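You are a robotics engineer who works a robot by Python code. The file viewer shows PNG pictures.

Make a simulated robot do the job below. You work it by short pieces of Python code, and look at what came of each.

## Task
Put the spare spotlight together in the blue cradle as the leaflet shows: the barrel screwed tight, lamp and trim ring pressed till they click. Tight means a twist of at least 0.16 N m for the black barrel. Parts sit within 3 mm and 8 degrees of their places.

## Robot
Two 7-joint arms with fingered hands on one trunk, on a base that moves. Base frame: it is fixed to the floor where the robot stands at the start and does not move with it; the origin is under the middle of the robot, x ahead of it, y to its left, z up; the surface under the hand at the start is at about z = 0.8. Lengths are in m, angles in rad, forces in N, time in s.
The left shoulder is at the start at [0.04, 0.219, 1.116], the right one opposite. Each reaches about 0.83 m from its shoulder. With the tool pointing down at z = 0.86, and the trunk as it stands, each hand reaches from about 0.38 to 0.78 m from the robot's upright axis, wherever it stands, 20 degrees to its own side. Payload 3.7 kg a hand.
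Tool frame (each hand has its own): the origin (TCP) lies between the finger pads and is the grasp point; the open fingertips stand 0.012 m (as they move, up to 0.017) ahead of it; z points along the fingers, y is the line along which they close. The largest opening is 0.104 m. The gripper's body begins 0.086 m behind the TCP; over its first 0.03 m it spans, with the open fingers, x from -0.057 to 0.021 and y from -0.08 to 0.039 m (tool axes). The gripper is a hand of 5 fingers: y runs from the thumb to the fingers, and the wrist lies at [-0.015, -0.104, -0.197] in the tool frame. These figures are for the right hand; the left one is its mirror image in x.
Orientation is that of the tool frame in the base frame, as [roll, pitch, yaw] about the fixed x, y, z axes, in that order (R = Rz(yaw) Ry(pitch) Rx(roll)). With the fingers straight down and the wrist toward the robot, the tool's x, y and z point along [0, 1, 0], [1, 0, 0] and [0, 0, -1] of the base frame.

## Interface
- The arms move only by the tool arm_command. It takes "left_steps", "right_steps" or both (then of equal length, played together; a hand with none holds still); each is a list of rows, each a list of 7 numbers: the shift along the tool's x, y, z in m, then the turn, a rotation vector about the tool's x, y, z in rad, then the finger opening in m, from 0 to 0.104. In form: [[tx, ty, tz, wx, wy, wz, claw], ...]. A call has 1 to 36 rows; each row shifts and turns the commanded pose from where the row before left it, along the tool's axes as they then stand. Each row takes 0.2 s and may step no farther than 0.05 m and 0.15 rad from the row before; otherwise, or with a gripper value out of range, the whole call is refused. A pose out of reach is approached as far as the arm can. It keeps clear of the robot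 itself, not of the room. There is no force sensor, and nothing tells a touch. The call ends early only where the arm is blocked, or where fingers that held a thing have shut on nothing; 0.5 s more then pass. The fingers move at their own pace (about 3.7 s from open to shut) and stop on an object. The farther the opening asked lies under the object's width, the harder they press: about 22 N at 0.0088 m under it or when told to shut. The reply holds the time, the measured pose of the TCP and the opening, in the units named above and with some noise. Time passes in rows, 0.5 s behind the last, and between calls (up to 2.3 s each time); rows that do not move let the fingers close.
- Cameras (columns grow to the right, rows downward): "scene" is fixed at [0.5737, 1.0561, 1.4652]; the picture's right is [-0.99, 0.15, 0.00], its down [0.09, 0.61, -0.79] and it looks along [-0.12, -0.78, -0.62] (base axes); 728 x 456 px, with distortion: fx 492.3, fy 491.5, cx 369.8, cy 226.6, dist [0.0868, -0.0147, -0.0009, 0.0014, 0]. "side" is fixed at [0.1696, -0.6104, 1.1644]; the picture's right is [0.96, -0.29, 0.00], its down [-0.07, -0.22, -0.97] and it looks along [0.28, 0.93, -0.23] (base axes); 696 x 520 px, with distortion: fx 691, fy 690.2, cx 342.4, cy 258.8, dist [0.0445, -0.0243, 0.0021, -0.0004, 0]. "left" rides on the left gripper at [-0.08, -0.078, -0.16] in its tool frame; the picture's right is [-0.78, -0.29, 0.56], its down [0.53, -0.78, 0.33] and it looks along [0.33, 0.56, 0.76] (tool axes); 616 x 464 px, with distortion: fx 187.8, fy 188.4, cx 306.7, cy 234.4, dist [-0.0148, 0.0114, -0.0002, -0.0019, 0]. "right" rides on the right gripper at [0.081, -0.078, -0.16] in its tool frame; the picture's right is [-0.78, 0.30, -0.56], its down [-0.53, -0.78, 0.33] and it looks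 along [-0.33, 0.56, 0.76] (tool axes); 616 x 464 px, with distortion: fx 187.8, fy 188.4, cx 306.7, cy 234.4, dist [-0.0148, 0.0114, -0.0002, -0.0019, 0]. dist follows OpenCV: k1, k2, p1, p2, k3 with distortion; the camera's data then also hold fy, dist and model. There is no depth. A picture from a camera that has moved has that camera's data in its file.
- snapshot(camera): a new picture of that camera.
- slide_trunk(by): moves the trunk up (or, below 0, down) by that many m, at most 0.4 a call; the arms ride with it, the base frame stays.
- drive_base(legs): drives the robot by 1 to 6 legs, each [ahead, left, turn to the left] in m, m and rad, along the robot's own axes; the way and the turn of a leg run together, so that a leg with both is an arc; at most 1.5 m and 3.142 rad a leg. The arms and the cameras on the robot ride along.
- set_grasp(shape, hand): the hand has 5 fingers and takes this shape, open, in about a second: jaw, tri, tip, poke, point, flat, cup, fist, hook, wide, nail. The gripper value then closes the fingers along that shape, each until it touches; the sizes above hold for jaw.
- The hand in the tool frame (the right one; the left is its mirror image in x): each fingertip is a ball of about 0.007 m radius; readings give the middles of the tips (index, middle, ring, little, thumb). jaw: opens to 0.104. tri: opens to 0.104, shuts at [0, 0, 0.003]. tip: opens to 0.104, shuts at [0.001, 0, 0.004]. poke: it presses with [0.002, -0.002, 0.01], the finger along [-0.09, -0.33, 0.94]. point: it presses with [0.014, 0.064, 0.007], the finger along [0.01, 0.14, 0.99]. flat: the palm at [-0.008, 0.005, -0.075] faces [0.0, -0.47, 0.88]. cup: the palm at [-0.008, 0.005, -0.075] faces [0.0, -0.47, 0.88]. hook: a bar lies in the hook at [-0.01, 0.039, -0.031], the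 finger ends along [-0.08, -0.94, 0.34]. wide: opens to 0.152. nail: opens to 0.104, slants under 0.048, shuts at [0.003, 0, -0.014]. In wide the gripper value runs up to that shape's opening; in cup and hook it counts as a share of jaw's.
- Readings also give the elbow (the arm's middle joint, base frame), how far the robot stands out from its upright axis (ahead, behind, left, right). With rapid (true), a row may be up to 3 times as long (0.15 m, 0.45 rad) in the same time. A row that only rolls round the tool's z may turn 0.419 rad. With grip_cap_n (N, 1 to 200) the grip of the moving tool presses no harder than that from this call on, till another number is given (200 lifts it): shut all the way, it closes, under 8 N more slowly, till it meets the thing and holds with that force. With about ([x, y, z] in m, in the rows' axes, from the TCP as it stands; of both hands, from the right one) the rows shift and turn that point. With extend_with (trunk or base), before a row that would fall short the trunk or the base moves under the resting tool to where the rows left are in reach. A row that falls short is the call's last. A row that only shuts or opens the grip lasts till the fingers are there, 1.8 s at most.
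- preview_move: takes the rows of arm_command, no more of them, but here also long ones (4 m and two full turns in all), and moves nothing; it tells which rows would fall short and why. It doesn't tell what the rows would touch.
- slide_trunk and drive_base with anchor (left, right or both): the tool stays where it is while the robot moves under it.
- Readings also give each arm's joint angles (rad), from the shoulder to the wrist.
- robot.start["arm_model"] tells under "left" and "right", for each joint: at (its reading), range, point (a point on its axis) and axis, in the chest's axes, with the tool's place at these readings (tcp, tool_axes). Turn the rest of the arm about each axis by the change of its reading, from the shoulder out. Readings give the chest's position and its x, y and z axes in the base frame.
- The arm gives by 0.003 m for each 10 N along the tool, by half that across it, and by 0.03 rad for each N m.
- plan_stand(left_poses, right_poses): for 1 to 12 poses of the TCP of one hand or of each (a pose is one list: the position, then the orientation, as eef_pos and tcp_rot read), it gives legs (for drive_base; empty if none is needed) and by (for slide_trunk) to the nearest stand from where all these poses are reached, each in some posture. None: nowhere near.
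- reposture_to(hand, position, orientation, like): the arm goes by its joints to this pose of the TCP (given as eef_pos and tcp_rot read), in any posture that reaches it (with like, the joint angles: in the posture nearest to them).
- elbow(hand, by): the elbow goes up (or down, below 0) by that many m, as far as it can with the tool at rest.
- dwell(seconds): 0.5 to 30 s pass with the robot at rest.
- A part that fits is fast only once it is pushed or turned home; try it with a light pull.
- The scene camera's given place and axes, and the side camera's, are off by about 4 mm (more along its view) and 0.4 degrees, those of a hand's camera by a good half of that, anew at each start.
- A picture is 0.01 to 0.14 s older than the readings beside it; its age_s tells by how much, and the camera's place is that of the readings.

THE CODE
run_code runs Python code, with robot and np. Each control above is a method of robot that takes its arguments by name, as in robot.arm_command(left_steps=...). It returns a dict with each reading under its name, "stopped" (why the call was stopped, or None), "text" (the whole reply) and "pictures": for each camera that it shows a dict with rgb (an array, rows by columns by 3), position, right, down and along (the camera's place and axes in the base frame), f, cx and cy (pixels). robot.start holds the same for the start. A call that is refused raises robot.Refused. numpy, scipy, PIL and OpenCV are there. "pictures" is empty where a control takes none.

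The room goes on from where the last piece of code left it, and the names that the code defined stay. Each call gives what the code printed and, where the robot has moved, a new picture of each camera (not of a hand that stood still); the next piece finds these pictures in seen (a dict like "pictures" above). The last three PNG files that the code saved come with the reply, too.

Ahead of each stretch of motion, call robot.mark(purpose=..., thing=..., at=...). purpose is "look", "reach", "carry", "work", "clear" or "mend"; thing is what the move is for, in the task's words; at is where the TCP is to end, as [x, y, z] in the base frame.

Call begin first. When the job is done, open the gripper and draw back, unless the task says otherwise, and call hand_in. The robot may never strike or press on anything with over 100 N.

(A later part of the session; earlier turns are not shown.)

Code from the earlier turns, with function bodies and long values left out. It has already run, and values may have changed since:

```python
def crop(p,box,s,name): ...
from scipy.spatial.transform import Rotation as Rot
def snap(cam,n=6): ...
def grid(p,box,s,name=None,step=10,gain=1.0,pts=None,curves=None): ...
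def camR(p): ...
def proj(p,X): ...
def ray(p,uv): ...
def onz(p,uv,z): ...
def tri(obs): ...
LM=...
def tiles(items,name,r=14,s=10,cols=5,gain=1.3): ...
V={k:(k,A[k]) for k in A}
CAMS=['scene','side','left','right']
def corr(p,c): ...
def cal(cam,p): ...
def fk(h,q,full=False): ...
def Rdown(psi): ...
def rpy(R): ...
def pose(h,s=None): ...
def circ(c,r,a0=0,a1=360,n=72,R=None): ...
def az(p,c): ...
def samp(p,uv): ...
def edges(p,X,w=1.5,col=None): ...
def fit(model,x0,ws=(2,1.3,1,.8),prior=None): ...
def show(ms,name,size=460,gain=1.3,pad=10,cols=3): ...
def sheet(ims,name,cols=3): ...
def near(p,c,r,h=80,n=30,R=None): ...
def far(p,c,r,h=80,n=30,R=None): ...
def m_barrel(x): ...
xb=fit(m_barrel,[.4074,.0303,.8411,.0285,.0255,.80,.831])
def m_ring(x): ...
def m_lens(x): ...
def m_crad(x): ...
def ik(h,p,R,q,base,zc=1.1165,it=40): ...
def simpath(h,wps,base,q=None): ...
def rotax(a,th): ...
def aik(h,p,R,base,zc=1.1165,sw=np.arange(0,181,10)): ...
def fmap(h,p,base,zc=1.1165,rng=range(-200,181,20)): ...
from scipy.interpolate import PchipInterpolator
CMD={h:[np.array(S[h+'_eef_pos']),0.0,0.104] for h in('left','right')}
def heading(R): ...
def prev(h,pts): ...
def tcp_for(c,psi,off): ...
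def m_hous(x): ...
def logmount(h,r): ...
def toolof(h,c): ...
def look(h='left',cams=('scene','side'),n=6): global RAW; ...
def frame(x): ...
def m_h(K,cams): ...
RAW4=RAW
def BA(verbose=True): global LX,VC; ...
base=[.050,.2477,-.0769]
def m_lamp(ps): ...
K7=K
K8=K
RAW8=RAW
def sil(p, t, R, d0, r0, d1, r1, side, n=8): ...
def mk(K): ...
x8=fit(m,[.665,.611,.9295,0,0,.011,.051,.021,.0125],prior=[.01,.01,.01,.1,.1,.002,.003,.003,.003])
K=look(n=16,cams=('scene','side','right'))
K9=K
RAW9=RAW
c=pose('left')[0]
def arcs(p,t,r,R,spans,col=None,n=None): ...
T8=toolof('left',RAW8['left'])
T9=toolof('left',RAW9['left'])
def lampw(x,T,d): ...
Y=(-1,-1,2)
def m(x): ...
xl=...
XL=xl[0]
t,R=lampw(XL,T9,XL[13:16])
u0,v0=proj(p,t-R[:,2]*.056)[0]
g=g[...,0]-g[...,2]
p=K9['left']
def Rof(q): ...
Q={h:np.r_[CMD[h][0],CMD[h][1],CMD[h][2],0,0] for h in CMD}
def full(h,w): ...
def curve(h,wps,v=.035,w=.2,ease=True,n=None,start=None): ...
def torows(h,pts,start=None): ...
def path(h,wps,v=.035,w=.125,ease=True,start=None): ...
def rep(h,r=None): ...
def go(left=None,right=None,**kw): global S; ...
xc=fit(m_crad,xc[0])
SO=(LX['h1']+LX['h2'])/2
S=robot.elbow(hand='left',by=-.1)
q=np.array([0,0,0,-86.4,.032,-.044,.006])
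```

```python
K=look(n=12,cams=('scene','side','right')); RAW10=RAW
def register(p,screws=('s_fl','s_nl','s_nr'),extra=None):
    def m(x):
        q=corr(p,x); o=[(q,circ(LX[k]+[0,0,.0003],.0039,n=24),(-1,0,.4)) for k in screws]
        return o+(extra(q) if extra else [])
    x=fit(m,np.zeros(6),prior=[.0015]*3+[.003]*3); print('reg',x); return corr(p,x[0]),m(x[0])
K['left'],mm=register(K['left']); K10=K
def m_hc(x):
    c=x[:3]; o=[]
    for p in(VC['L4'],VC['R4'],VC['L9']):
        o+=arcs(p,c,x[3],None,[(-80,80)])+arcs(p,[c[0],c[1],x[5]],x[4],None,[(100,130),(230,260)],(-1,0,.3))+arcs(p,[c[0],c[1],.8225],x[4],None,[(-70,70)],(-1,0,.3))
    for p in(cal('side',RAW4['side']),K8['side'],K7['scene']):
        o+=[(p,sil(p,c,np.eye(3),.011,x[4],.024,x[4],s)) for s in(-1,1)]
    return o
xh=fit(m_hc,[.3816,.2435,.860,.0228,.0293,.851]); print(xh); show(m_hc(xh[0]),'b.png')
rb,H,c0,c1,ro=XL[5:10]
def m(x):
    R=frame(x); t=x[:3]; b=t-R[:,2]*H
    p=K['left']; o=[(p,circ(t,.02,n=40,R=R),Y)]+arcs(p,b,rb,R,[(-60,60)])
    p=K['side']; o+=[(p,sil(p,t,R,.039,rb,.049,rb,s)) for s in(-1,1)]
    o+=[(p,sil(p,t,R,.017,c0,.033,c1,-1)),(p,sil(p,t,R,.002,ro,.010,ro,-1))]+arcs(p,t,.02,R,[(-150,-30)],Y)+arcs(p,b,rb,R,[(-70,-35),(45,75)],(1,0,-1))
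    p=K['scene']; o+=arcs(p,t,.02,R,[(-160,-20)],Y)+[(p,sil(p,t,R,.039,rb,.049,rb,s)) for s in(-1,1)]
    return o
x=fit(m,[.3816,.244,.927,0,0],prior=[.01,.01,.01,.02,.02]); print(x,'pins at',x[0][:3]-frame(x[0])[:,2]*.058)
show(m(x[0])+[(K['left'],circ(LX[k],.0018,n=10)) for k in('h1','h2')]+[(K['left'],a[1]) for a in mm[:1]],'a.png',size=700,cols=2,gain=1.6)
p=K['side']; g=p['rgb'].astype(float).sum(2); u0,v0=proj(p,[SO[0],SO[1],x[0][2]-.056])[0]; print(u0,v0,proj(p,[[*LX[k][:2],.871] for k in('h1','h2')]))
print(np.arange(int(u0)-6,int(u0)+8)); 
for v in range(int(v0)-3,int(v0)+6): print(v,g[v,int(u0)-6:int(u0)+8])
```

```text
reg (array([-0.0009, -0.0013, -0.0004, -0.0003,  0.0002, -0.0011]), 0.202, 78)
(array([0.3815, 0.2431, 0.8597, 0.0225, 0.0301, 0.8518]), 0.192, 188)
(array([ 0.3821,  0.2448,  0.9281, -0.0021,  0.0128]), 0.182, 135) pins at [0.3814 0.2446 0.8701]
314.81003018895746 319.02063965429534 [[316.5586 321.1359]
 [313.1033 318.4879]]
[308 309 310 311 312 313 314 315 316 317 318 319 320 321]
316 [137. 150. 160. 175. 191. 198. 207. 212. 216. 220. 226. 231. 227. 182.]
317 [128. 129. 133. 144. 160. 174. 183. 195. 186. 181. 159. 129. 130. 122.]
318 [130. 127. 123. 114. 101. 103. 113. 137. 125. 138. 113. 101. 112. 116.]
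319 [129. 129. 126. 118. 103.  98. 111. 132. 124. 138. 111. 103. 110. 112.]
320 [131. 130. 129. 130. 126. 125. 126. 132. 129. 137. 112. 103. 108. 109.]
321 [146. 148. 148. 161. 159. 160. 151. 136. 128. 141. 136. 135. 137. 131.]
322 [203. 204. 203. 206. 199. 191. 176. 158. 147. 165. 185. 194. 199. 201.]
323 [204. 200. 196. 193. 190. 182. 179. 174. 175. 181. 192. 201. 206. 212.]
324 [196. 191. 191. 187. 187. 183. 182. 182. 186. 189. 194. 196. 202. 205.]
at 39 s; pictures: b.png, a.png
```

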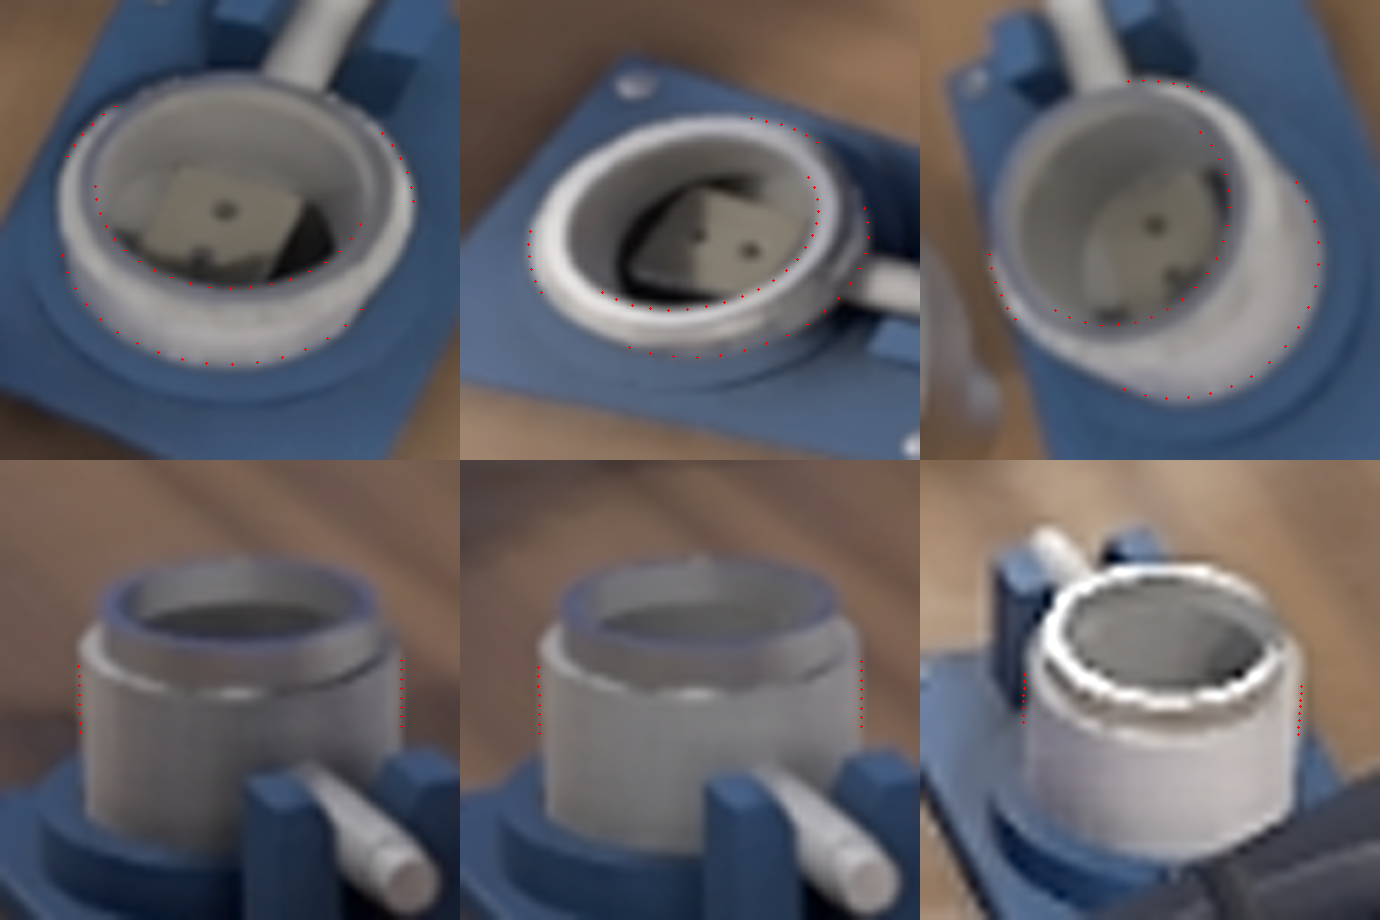

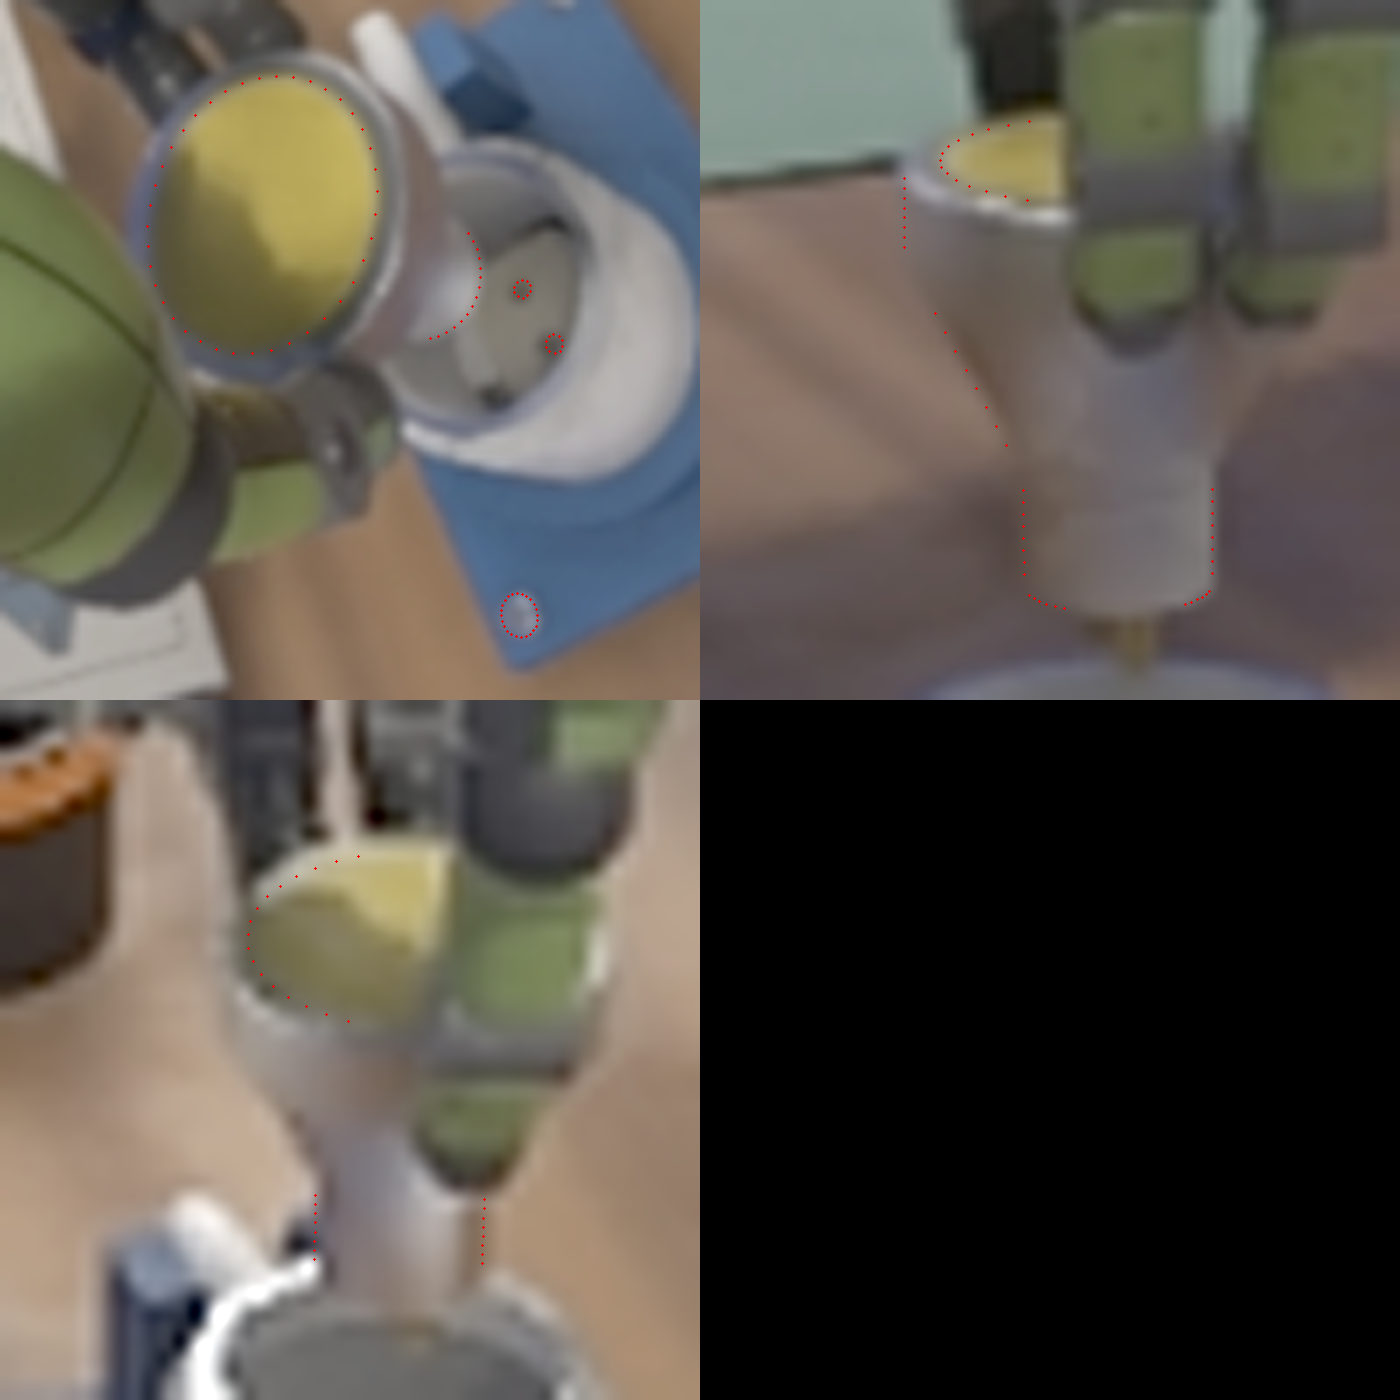

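```python
HC=np.array([.3816,.2431])
q=Q['left'].copy(); q[:3]+=[-.0002,-.0015,-.0395]; q[6]+=.008
go(left=path('left',[q],v=.008))
K=look(n=8); K['left'],mm=register(K['left'],('s_fl','s_nl'),extra=lambda p:arcs(p,[*HC,.8225],.0301,None,[(-60,60)],(-1,0,.3)))
def mtop(x):
    R=frame(x); t=x[:3]
    p=K['left']; o=[(p,circ(t,.02,n=40,R=R),Y)]
    p=K['side']; o+=[(p,sil(p,t,R,.002,ro,.010,ro,-1))]+arcs(p,t,.02,R,[(-150,-30)],Y)
    p=K['scene']; o+=arcs(p,t,.02,R,[(-160,-20)],Y)
    return o
x=fit(mtop,[.3816,.2432,.8886,0,0],prior=[.01,.01,.01,.005,.005]); print(x)
show(mtop(x[0]),'a.png',pad=22,gain=1.5)
```

```text
left t 40.8 pos [0.381  0.243  0.8845] err mm [-0.3 -0.1  2.4] psi -86.6 rot err [-0.001  0.007 -0.004] w 0.0406 stop None
  tips [[-0.0084, 0.0276, 0.004], [0.0092, 0.0268, 0.0041], [0.0002, -0.0296, 0.0027]] q [-1.136, 2.517, 0.932, 2.243, 1.527, -0.379, 0.131] elbow [0.3658, 0.6129, 1.2177] chest [0.0516, 0.2467, 1.1157]
["left joints allow a turn about the tool's z of: [0.0, 0.0]"]
reg (array([-0.0017, -0.0005, -0.0022, -0.0001,  0.0003, -0.0001]), 0.205, 69)
(array([ 0.381 ,  0.2421,  0.8893, -0.0001,  0.0014]), 0.199, 85)
at 41 s; pictures: scene, left, side, a.png
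```

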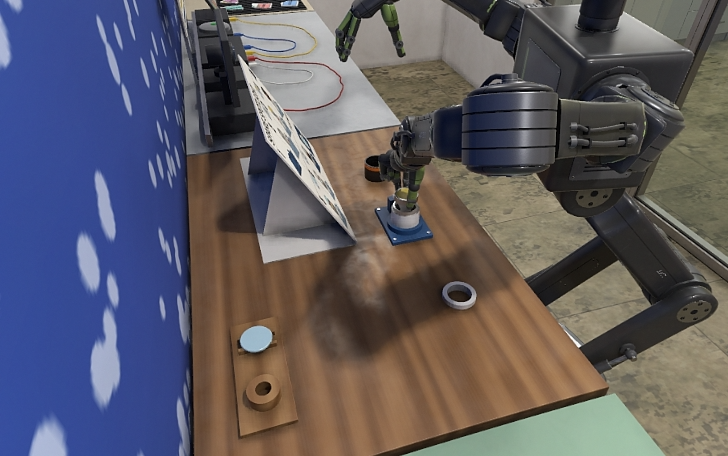

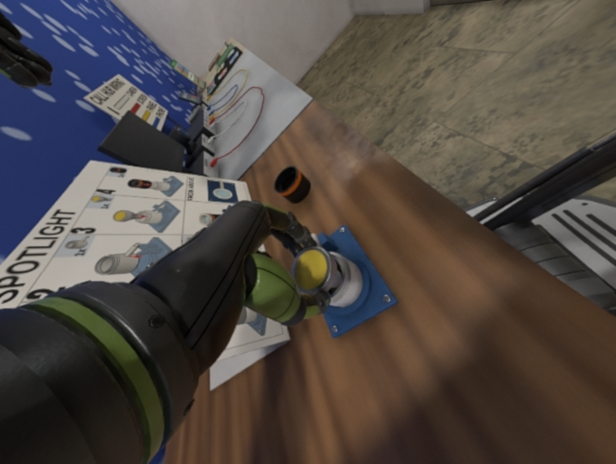

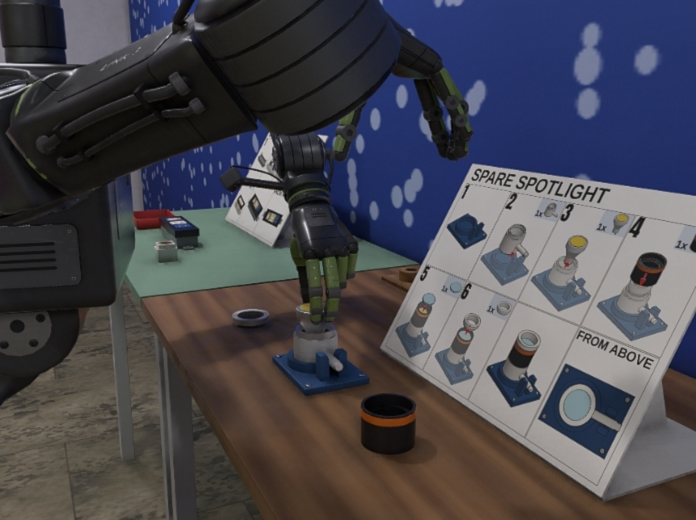

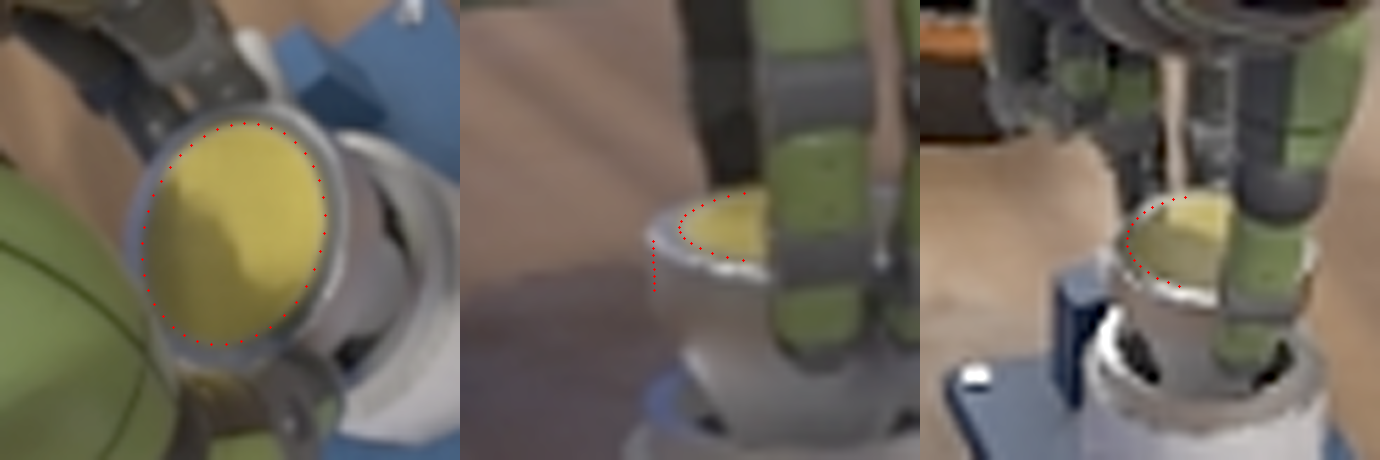

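```python
robot.mark(purpose='work',thing='lamp',at=[.382,.244,.874])
def meas_lamp(z,name='a.png'):
    global K
    K=look(n=6); K['left'],mm=register(K['left'],('s_fl','s_nl'),extra=lambda p:arcs(p,[*HC,.8225],.0301,None,[(-60,60)],(-1,0,.3)))
    x=fit(mtop,[.3816,.2432,z,0,0],prior=[.01,.01,.01,.01,.01]); print(x,'in-hand px',proj(K['left'],x[0][:3]),'tcp',toolof('left',K['left'])[0])
    show(mtop(x[0]),name,pad=22,gain=1.5); return x[0]
print(proj(K['left'],x[0][:3]),toolof('left',K['left'])[0])
q=Q['left'].copy(); q[:3]+=[.0006,.0006,-.0015]; q2=q.copy(); q2[2]-=.007
go(left=path('left',[q,q2],v=.002))
meas_lamp(pose('left')[0][2]+.0045)
```

```text
[[309.2928 268.5389]] [0.3808 0.2428 0.8871]
left t 42.1 pos [0.3816 0.2442 0.8776] err mm [-0.3  0.5  4. ] psi -86.9 rot err [-0.004  0.007 -0.009] w 0.0406 stop None
  tips [[-0.0084, 0.0276, 0.004], [0.0092, 0.0268, 0.0041], [0.0002, -0.0296, 0.0027]] q [-1.154, 2.522, 0.92, 2.234, 1.492, -0.367, 0.147] elbow [0.3664, 0.6145, 1.2125] chest [0.0515, 0.2467, 1.1157]
["left joints allow a turn about the tool's z of: [0.0, 0.0]"]
reg (array([-0.0014, -0.0005, -0.0001, -0.0002,  0.0002, -0.    ]), 0.195, 69)
(array([ 0.3825,  0.2426,  0.8811, -0.0007,  0.0105]), 0.254, 84) in-hand px [[309.3102 268.5443]] tcp [0.3826 0.243  0.8785]
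at 42 s; pictures: scene, left, side, a.png
```

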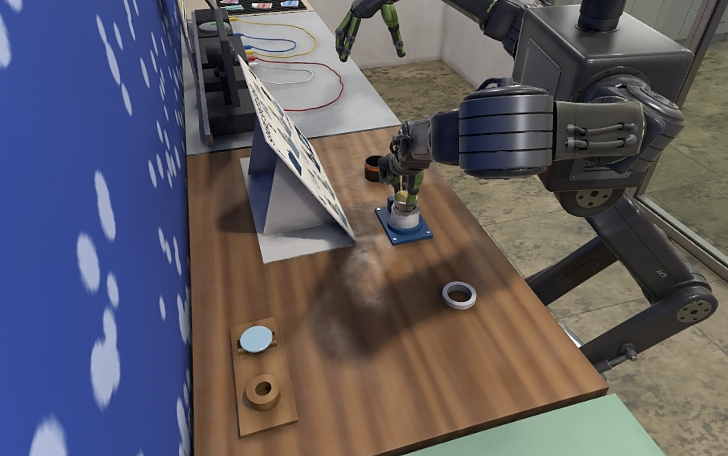

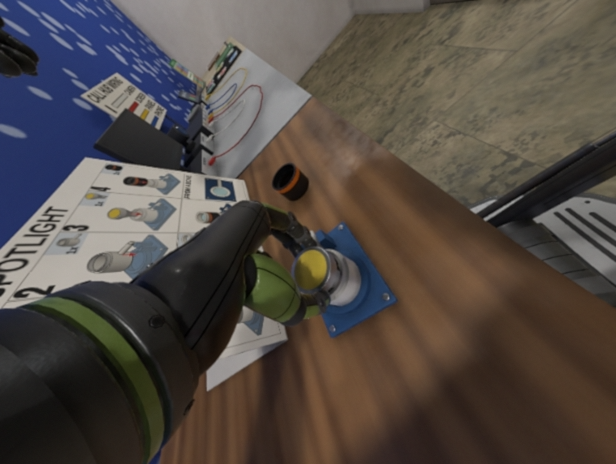

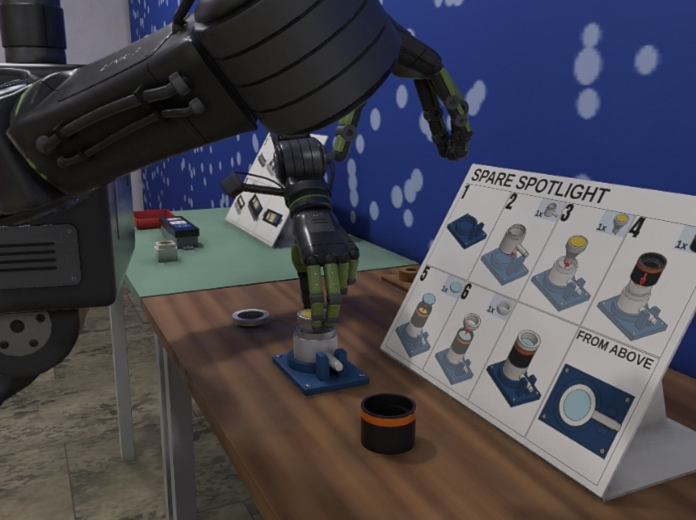

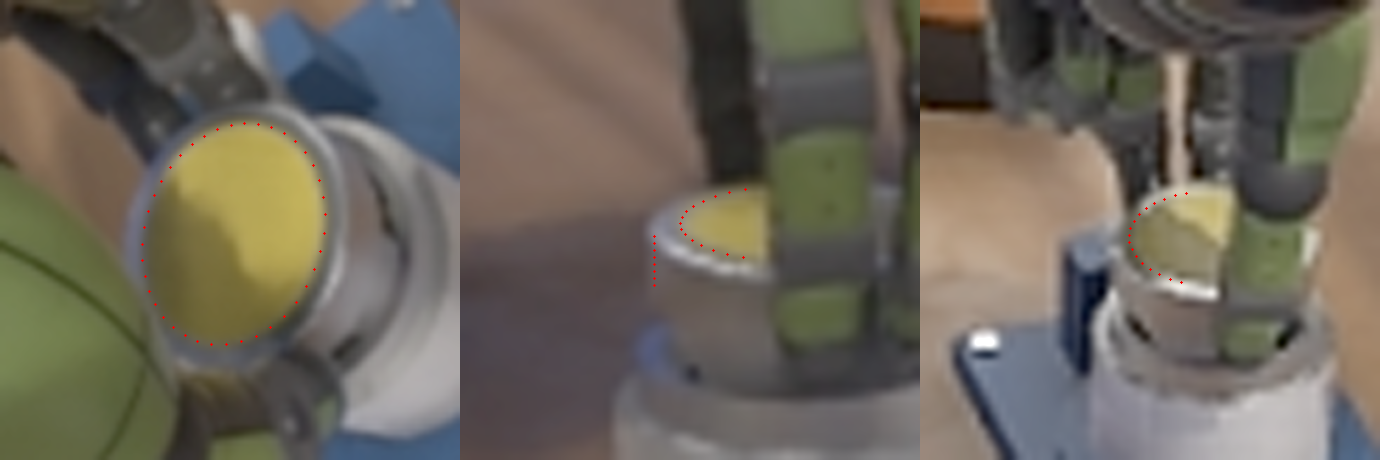

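```python
q=Q['left'].copy(); q[:3]+=[-.0003,0,-.0085]; q[4]=.028
p1=path('left',[q],v=.0018); p1[:,4]=.028
go(left=p1,grip_cap_n=22)
meas_lamp(pose('left')[0][2]+.004)
```

```text
left t 43.7 pos [0.3807 0.2445 0.875 ] err mm [-0.9  0.8  9.9] psi -86.9 rot err [-0.004 -0.    -0.008] w 0.0386 stop None
  tips [[-0.0096, 0.0268, 0.0045], [0.0087, 0.0264, 0.0038], [0.0012, -0.0287, 0.0029]] q [-1.152, 2.532, 0.902, 2.234, 1.457, -0.347, 0.176] elbow [0.3719, 0.6131, 1.214] chest [0.0504, 0.2463, 1.1172]
["left joints allow a turn about the tool's z of: [0.0, 0.0]"]
reg (array([-0.0016, -0.0014, -0.0003, -0.0001,  0.0003,  0.0002]), 0.2, 69)
(array([ 0.3816,  0.2426,  0.8793, -0.0007,  0.0068]), 0.202, 85) in-hand px [[308.9354 268.6255]] tcp [0.3814 0.2429 0.8764]
at 44 s; pictures: scene, side, a.png
```

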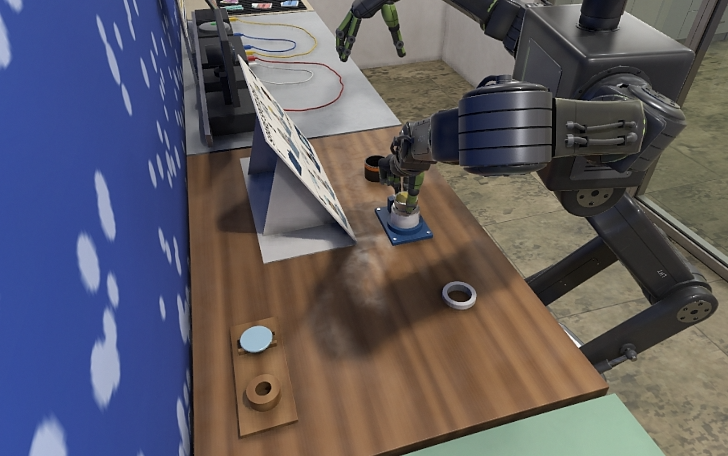

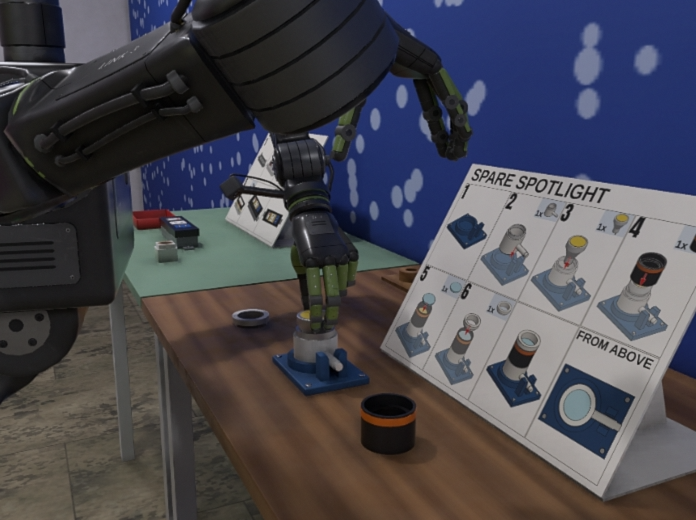

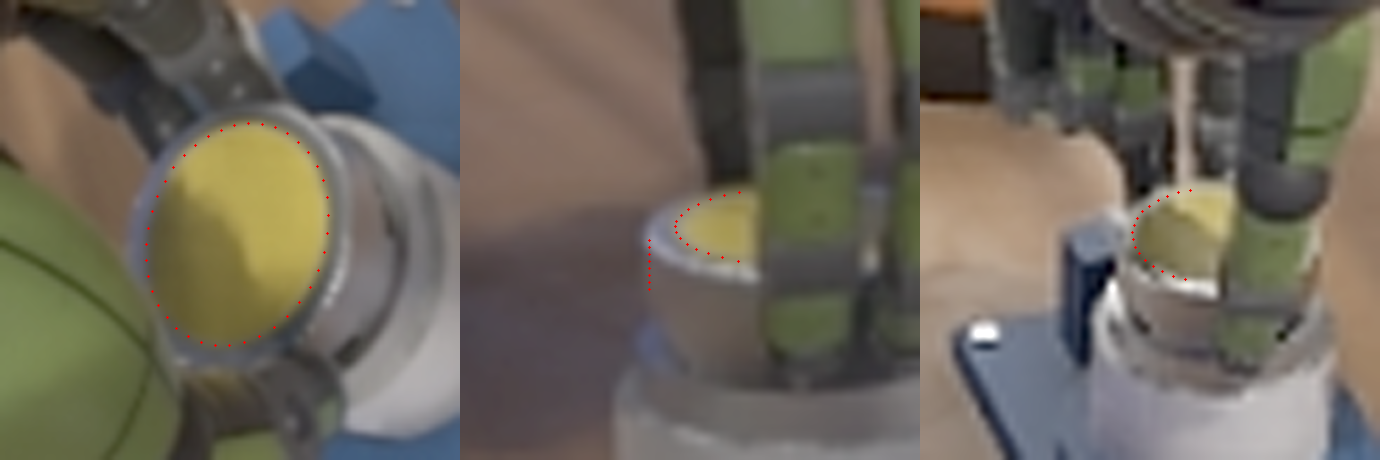

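```python
Kp=K
q=Q['left'].copy(); q[2]=.8775
go(left=path('left',[q],v=.003))
meas_lamp(pose('left')[0][2]+.004)
sheet([grid(k['side'],(282,298,362,388),8,gain=1.5) for k in(Kp,K)],'b.png')
```

```text
left t 45.3 pos [0.3815 0.2451 0.8796] err mm [-0.1  1.4  2.1] psi -87.0 rot err [-0.003  0.008 -0.01 ] w 0.0373 stop None
  tips [[-0.0096, 0.0268, 0.0045], [0.0088, 0.027, 0.003], [-0.0005, -0.0292, 0.0026]] q [-1.133, 2.529, 0.902, 2.236, 1.515, -0.353, 0.133] elbow [0.3662, 0.6087, 1.2227] chest [0.0497, 0.246, 1.1167]
["left joints allow a turn about the tool's z of: [0.0, 0.0]"]
reg (array([-0.0009, -0.0009, -0.0008, -0.0002,  0.0002, -0.0001]), 0.197, 69)
(array([ 0.3822,  0.2435,  0.8833, -0.0016,  0.0208]), 0.199, 85) in-hand px [[309.6197 268.6718]] tcp [0.3822 0.2439 0.8813]
at 45 s; pictures: scene, left, side, a.png, b.png
```

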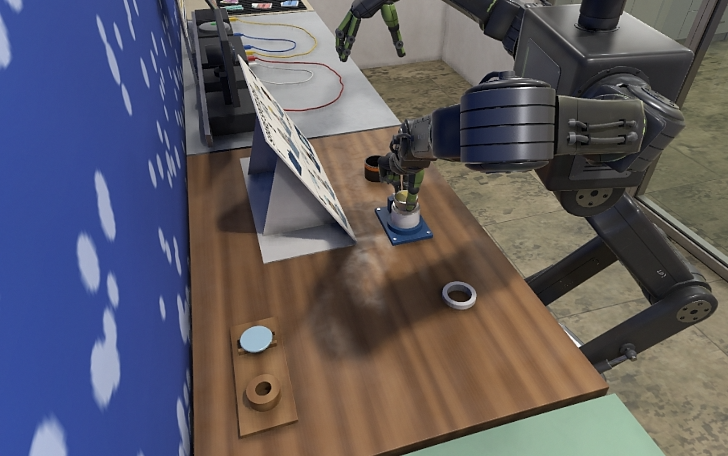

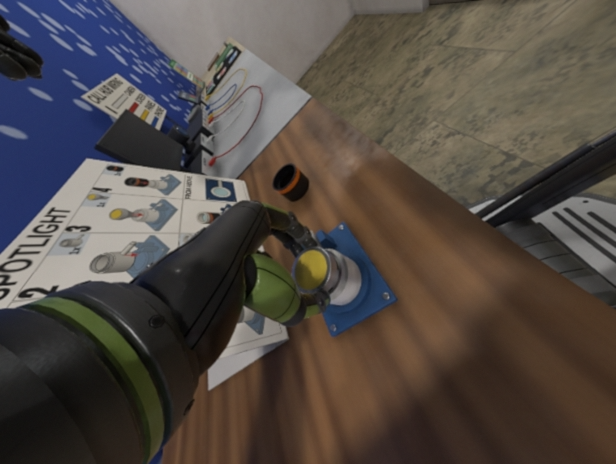

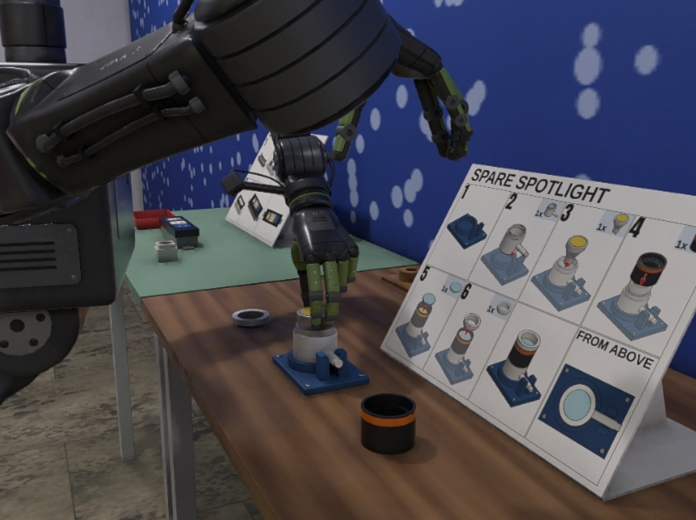

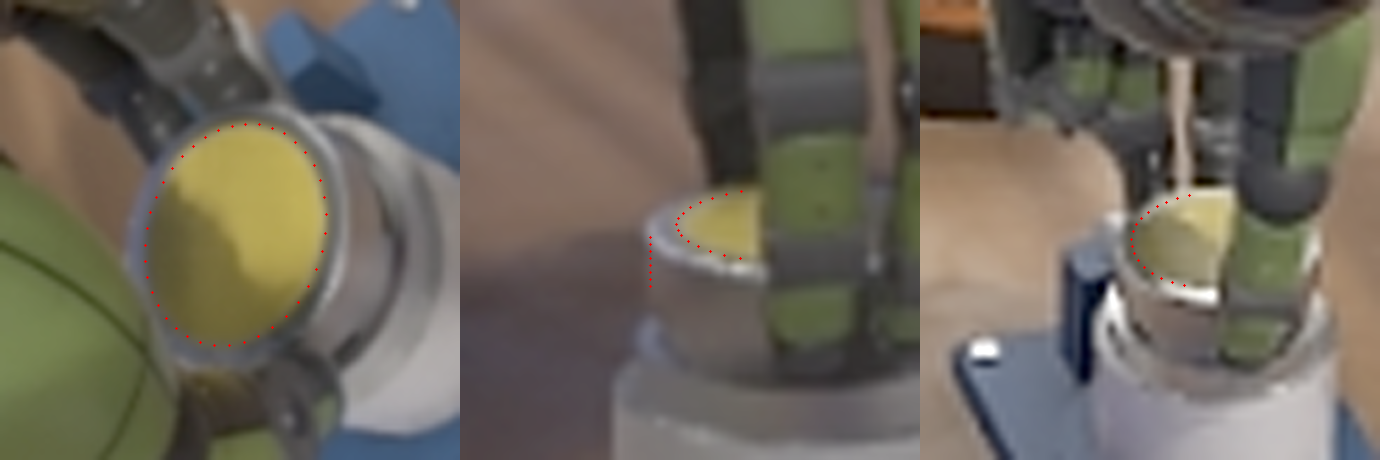

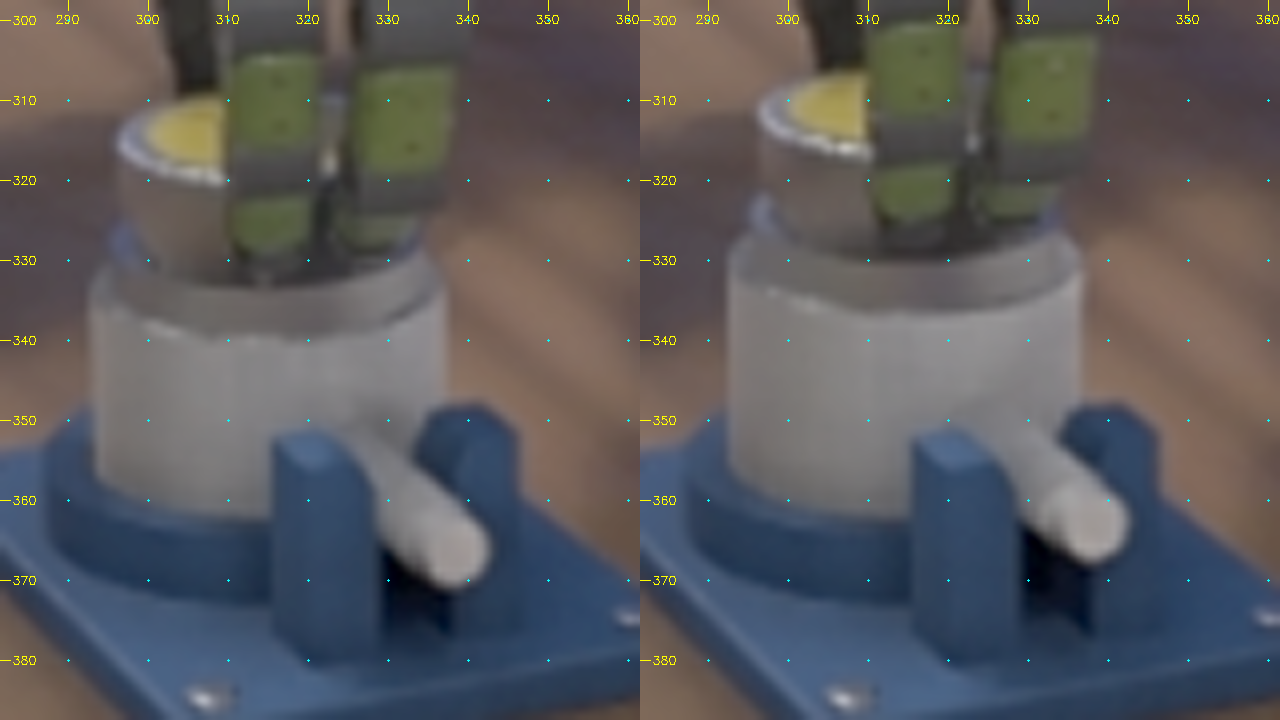

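```python
q=Q['left'].copy(); q[2]=.8695
go(left=path('left',[q],v=.003))
robot.mark(purpose='clear',thing='lamp',at=[.48,.43,.94])
q[4]=.066
p1=path('left',[[q[0],q[1]+.002,.91,-86,.066,-.04,.012],[.41,.31,.94,-81,.066,-.02,.006],[.48,.43,.94,-75,.066,0,0]],start=q)
go(left=np.vstack([[q],p1]))
qr=np.array(S['right_joint angles']); print(qr)
Rb=Rot.from_euler('z',base[2]).as_matrix(); b0=np.array([base[0],base[1],1.116])
for psi,z in[(60,.95),(90,.90),(90,.95)]:
  for a,i,qq in aik('right',[.4075,.03,z],Rdown(psi),base):
    if qq[5]<0 and a in(70,90):
        tr=np.array([Rb@fk('right',qr+(qq-qr)*t)[0]+b0 for t in np.linspace(0,1,7)]); print(psi,z,a,i,qq.round(2),tr.round(2).tolist())
```

```text
left t 46.4 pos [0.3806 0.2441 0.8742] err mm [-1.   0.4  4.7] psi -86.7 rot err [-0.002  0.006 -0.005] w 0.0373 stop None
  tips [[-0.0096, 0.0268, 0.0045], [0.0088, 0.027, 0.003], [-0.0005, -0.0292, 0.0026]] q [-1.143, 2.536, 0.897, 2.238, 1.457, -0.347, 0.187] elbow [0.3687, 0.6093, 1.2186] chest [0.0503, 0.2469, 1.1162]
["left joints allow a turn about the tool's z of: [0.0, 0.0]"]
left t 50.4 pos [0.481  0.4301 0.9424] err mm [1.  0.1 2.4] psi -75.2 rot err [-0.002  0.002 -0.004] w 0.066 stop None
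  tips [[-0.0096, 0.0404, 0.0047], [0.008, 0.0401, 0.0039], [-0.0008, -0.0413, 0.0022]] q [-0.894, 2.032, 0.815, 1.976, 2.201, -0.803, -0.714] elbow [0.2541, 0.727, 1.205] chest [0.0492, 0.2473, 1.1173]
["left joints allow a turn about the tool's z of: [1.745, -0.524]"]
[ 1.925  0.876 -1.21   2.213 -1.625  1.742 -1.904]
60 0.95 70 0 [ 0.95  1.14 -0.73  2.2   1.63 -1.29 -0.17] [[0.42, 0.06, 1.11], [0.33, 0.18, 1.13], [0.31, 0.22, 1.26], [0.41, 0.17, 1.34], [0.54, 0.09, 1.26], [0.55, 0.04, 1.08], [0.41, 0.03, 0.95]]
60 0.95 90 0 [ 1.74  1.26 -1.64  2.2   1.79 -0.98 -0.22] [[0.42, 0.06, 1.11], [0.33, 0.17, 1.11], [0.3, 0.22, 1.21], [0.4, 0.2, 1.29], [0.52, 0.13, 1.23], [0.54, 0.05, 1.07], [0.41, 0.03, 0.95]]
90 0.9 70 0 [ 0.93  1.03 -0.83  2.    1.82 -1.4  -0.81] [[0.42, 0.06, 1.11], [0.33, 0.19, 1.13], [0.33, 0.23, 1.26], [0.47, 0.16, 1.34], [0.6, 0.07, 1.22], [0.58, 0.03, 1.01], [0.41, 0.03, 0.9]]
90 0.9 90 0 [ 1.49  1.14 -1.54  2.    2.02 -1.11 -0.92] [[0.42, 0.06, 1.11], [0.33, 0.17, 1.11], [0.32, 0.23, 1.23], [0.45, 0.19, 1.3], [0.59, 0.1, 1.2], [0.57, 0.04, 1.0], [0.41, 0.03, 0.9]]
90 0.95 70 0 [ 1.1   1.05 -0.88  1.99  1.92 -1.45 -0.75] [[0.42, 0.06, 1.11], [0.33, 0.19, 1.14], [0.33, 0.23, 1.28], [0.46, 0.16, 1.36], [0.59, 0.07, 1.25], [0.57, 0.03, 1.05], [0.41, 0.03, 0.95]]
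90 0.95 90 0 [ 1.69  1.14 -1.61  1.99  2.13 -1.17 -0.89] [[0.42, 0.06, 1.11], [0.33, 0.17, 1.12], [0.32, 0.23, 1.24], [0.45, 0.19, 1.32], [0.58, 0.1, 1.23], [0.57, 0.04, 1.04], [0.41, 0.03, 0.95]]
at 50 s; pictures: scene, left, side
```

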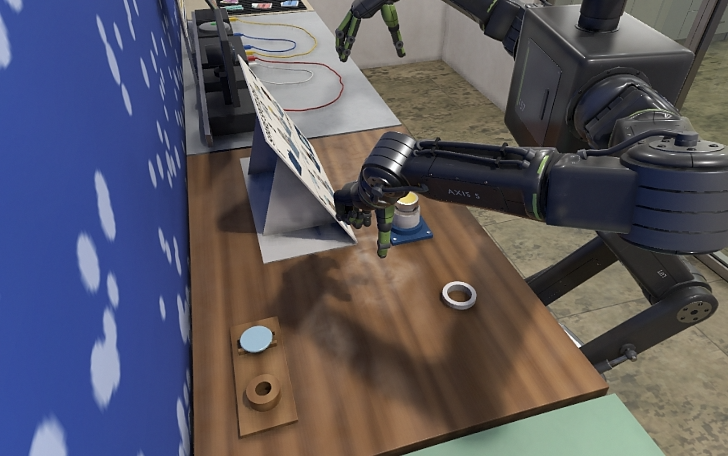

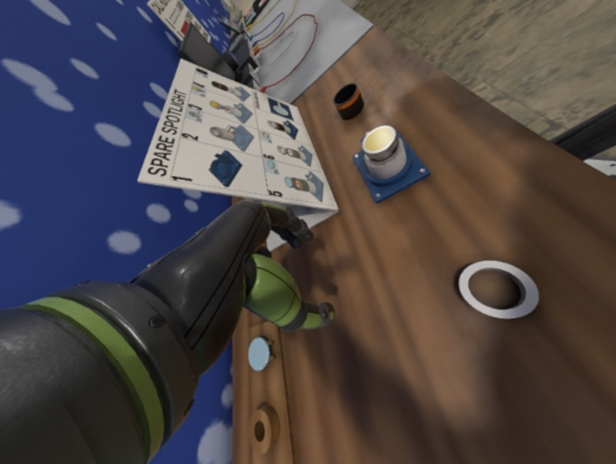

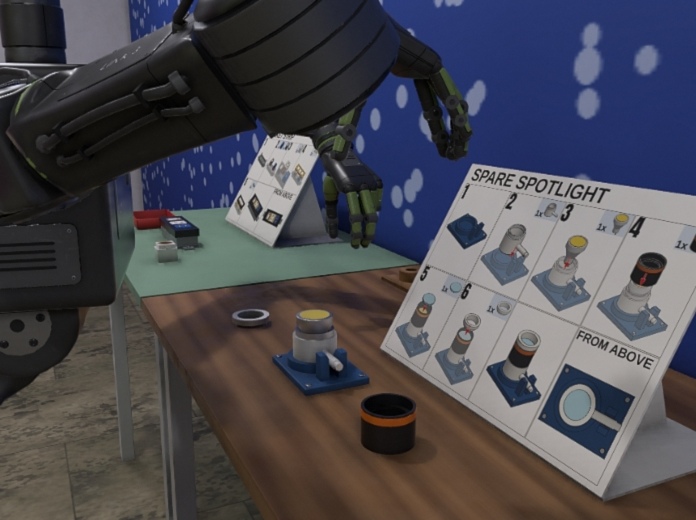

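```python
K=look(n=8,cams=('scene','side','right')); RAW11=RAW; K11=K
pre=[[.4075,.03,.88,25,.08],[.4075,.03,.83,25,.08],[.4075,.03,.88,25,.05],[.3816,.243,.93,58,.05],[.3816,.243,.89,58,.05]]
for end in(-20,-60,-122,-250):
    print(end); prev('right',pre+[[.3816,.243,.89,a,.05] for a in np.linspace(58,end,10)[1:]])
for psi in range(70,-140,-20):
    print(psi,[(int(a),qq.round(1).tolist()) for a,i,qq in aik('right',[.3816,.243,.885],Rdown(psi),base,sw=[100,120,140]) if qq[5]>0 and i==0])
```

```text
-20
every row is in reach
right fingertips at the last pose, as now bent (base frame): [[0.437, 0.227, 0.889], [0.432, 0.21, 0.888], [0.426, 0.194, 0.892], [0.419, 0.181, 0.911], [0.325, 0.261, 0.89]]
-60
every row is in reach
right fingertips at the last pose, as now bent (base frame): [[0.414, 0.194, 0.889], [0.4, 0.184, 0.888], [0.386, 0.176, 0.892], [0.372, 0.17, 0.911], [0.35, 0.292, 0.89]]
-122
every row is in reach
right fingertips at the last pose, as now bent (base frame): [[0.355, 0.188, 0.889], [0.34, 0.196, 0.888], [0.325, 0.205, 0.892], [0.313, 0.215, 0.911], [0.411, 0.291, 0.89]]
-250
every row is in reach
right fingertips at the last pose, as now bent (base frame): [[0.355, 0.293, 0.889], [0.37, 0.3, 0.888], [0.386, 0.306, 0.892], [0.401, 0.309, 0.911], [0.4, 0.185, 0.89]]
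70 [(100, [1.7, 0.6, -1.8, 2.2, -1.9, 0.8, -2.7]), (120, [2.0, 0.4, -2.1, 2.2, -1.9, 0.5, -2.5]), (140, [2.2, 0.2, -2.4, 2.2, -2.3, 0.2, -2.0])]
50 [(100, [1.7, 0.5, -1.8, 2.3, -2.2, 1.0, -2.1]), (120, [2.0, 0.4, -2.1, 2.3, -2.3, 0.7, -1.8]), (140, [2.2, 0.2, -2.4, 2.3, -2.5, 0.5, -1.4])]
30 [(100, [1.7, 0.4, -1.8, 2.3, -2.3, 1.3, -1.6]), (120, [2.0, 0.3, -2.1, 2.3, -2.3, 1.0, -1.4]), (140, [2.2, 0.1, -2.3, 2.3, -2.4, 0.8, -1.1])]
10 [(100, [1.7, 0.3, -1.8, 2.3, -2.3, 1.5, -1.3]), (120, [2.0, 0.2, -2.0, 2.3, -2.2, 1.3, -1.1]), (140, [2.2, 0.0, -2.2, 2.3, -2.1, 1.0, -0.9])]
-10 [(100, [1.7, 0.1, -1.8, 2.2, -2.1, 1.8, -0.9]), (120, [2.0, 0.0, -2.0, 2.2, -2.0, 1.5, -0.8]), (140, [2.2, -0.1, -2.1, 2.2, -1.9, 1.2, -0.7])]
-30 [(100, [1.7, 0.0, -1.8, 2.1, -2.0, 1.9, -0.6]), (120, [1.9, -0.1, -1.9, 2.1, -1.8, 1.6, -0.5]), (140, [2.2, -0.2, -2.1, 2.1, -1.6, 1.3, -0.5])]
-50 [(120, [1.9, -0.1, -1.9, 2.0, -1.6, 1.7, -0.3]), (140, [2.2, -0.2, -2.1, 2.0, -1.4, 1.4, -0.3])]
-70 [(120, [1.9, -0.2, -1.9, 1.8, -1.4, 1.7, -0.1]), (140, [2.2, -0.3, -2.1, 1.8, -1.2, 1.5, -0.2])]
-90 [(120, [1.9, -0.2, -1.9, 1.7, -1.2, 1.8, 0.1]), (140, [2.1, -0.3, -2.1, 1.7, -1.0, 1.5, -0.0])]
-110 [(120, [1.9, -0.2, -2.0, 1.6, -1.1, 1.8, 0.3]), (140, [2.1, -0.3, -2.2, 1.6, -0.8, 1.6, 0.1])]
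-130 [(100, [1.6, -0.1, -1.7, 1.5, -1.1, 1.9, 0.6]), (120, [1.8, -0.1, -2.0, 1.5, -0.9, 1.7, 0.5]), (140, [2.0, -0.3, -2.2, 1.5, -0.7, 1.5, 0.3])]
at 50 s; pictures: scene, side
```

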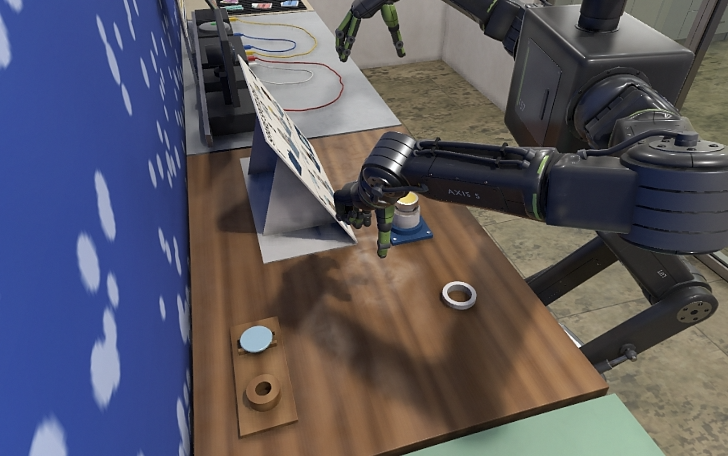

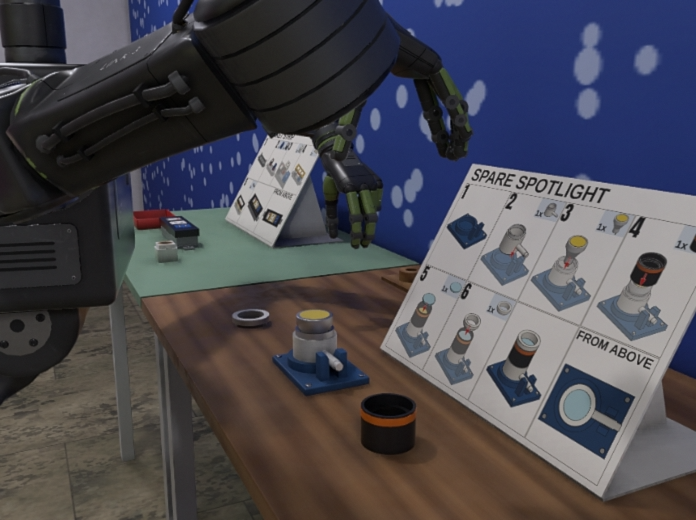

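```python
xb=fit(m_barrel,xb[0]); print(xb); BC=xb[0][:2]
Q['right']=np.array([.4211,.0622,1.108,.05,.104,0,0])
robot.mark(purpose='reach',thing='black barrel',at=[.408,.03,.834])
S=robot.set_grasp(shape='tri',hand='right'); rep('right')
go(right=path('right',[[BC[0]+.002,BC[1]+.004,.94,22,.086],[BC[0],BC[1],.867,28,.078]]))
K=look('right'); V['R12']=('right',RAW['right']); p=K['right']
print(toolof('right',RAW['right'])[0])
def mb(x): 
    return arcs(p,[x[0],x[1],.8423],x[2],None,[(110,250)],(1,1,1))+arcs(p,[x[0],x[1],.8005],x[2],None,[(-70,70)],(1,1,1))+arcs(p,[x[0],x[1],x[3]],x[2]+.0005,None,[(-70,70)],(-1,0,0))
x=fit(mb,[*BC,.029,.8315]); print(x); show(mb(x[0]),'a.png',size=800,gain=1.8)
```

```text
(array([0.4077, 0.0299, 0.8427, 0.0282, 0.0262, 0.7998, 0.8315]), 0.207, 244)
right t 51.3 pos [0.4207 0.0612 1.1087] err mm [-0.4 -1.   0.7] psi 0.1 rot err [0.003 0.003 0.001] w 0.1018 stop None
  tips [[0.0095, 0.0578, 0.003], [-0.0085, 0.0596, 0.0034], [-0.0005, -0.0591, 0.002]] q [1.925, 0.876, -1.21, 2.215, -1.625, 1.742, -1.904] elbow [0.2538, -0.2217, 1.1993] chest [0.0491, 0.2473, 1.1173]
right t 54.2 pos [0.4052 0.0283 0.8665] err mm [-2.5 -1.6 -0.5] psi 28.0 rot err [ 0.004  0.    -0.   ] w 0.0791 stop None
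  tips [[0.0092, 0.0457, 0.0045], [-0.0087, 0.0459, 0.0033], [-0.0004, -0.0473, 0.0038]] q [1.292, 1.267, -1.485, 2.398, -2.161, 0.979, -2.436] elbow [0.1565, -0.2788, 1.0881] chest [0.0488, 0.2469, 1.1171]
["right joints allow a turn about the tool's z of: [5.76, -0.349]"]
[0.404  0.029  0.8663]
(array([0.4056, 0.0312, 0.0292, 0.8313]), 0.096, 50)
at 54 s; pictures: scene, right, side, a.png
```

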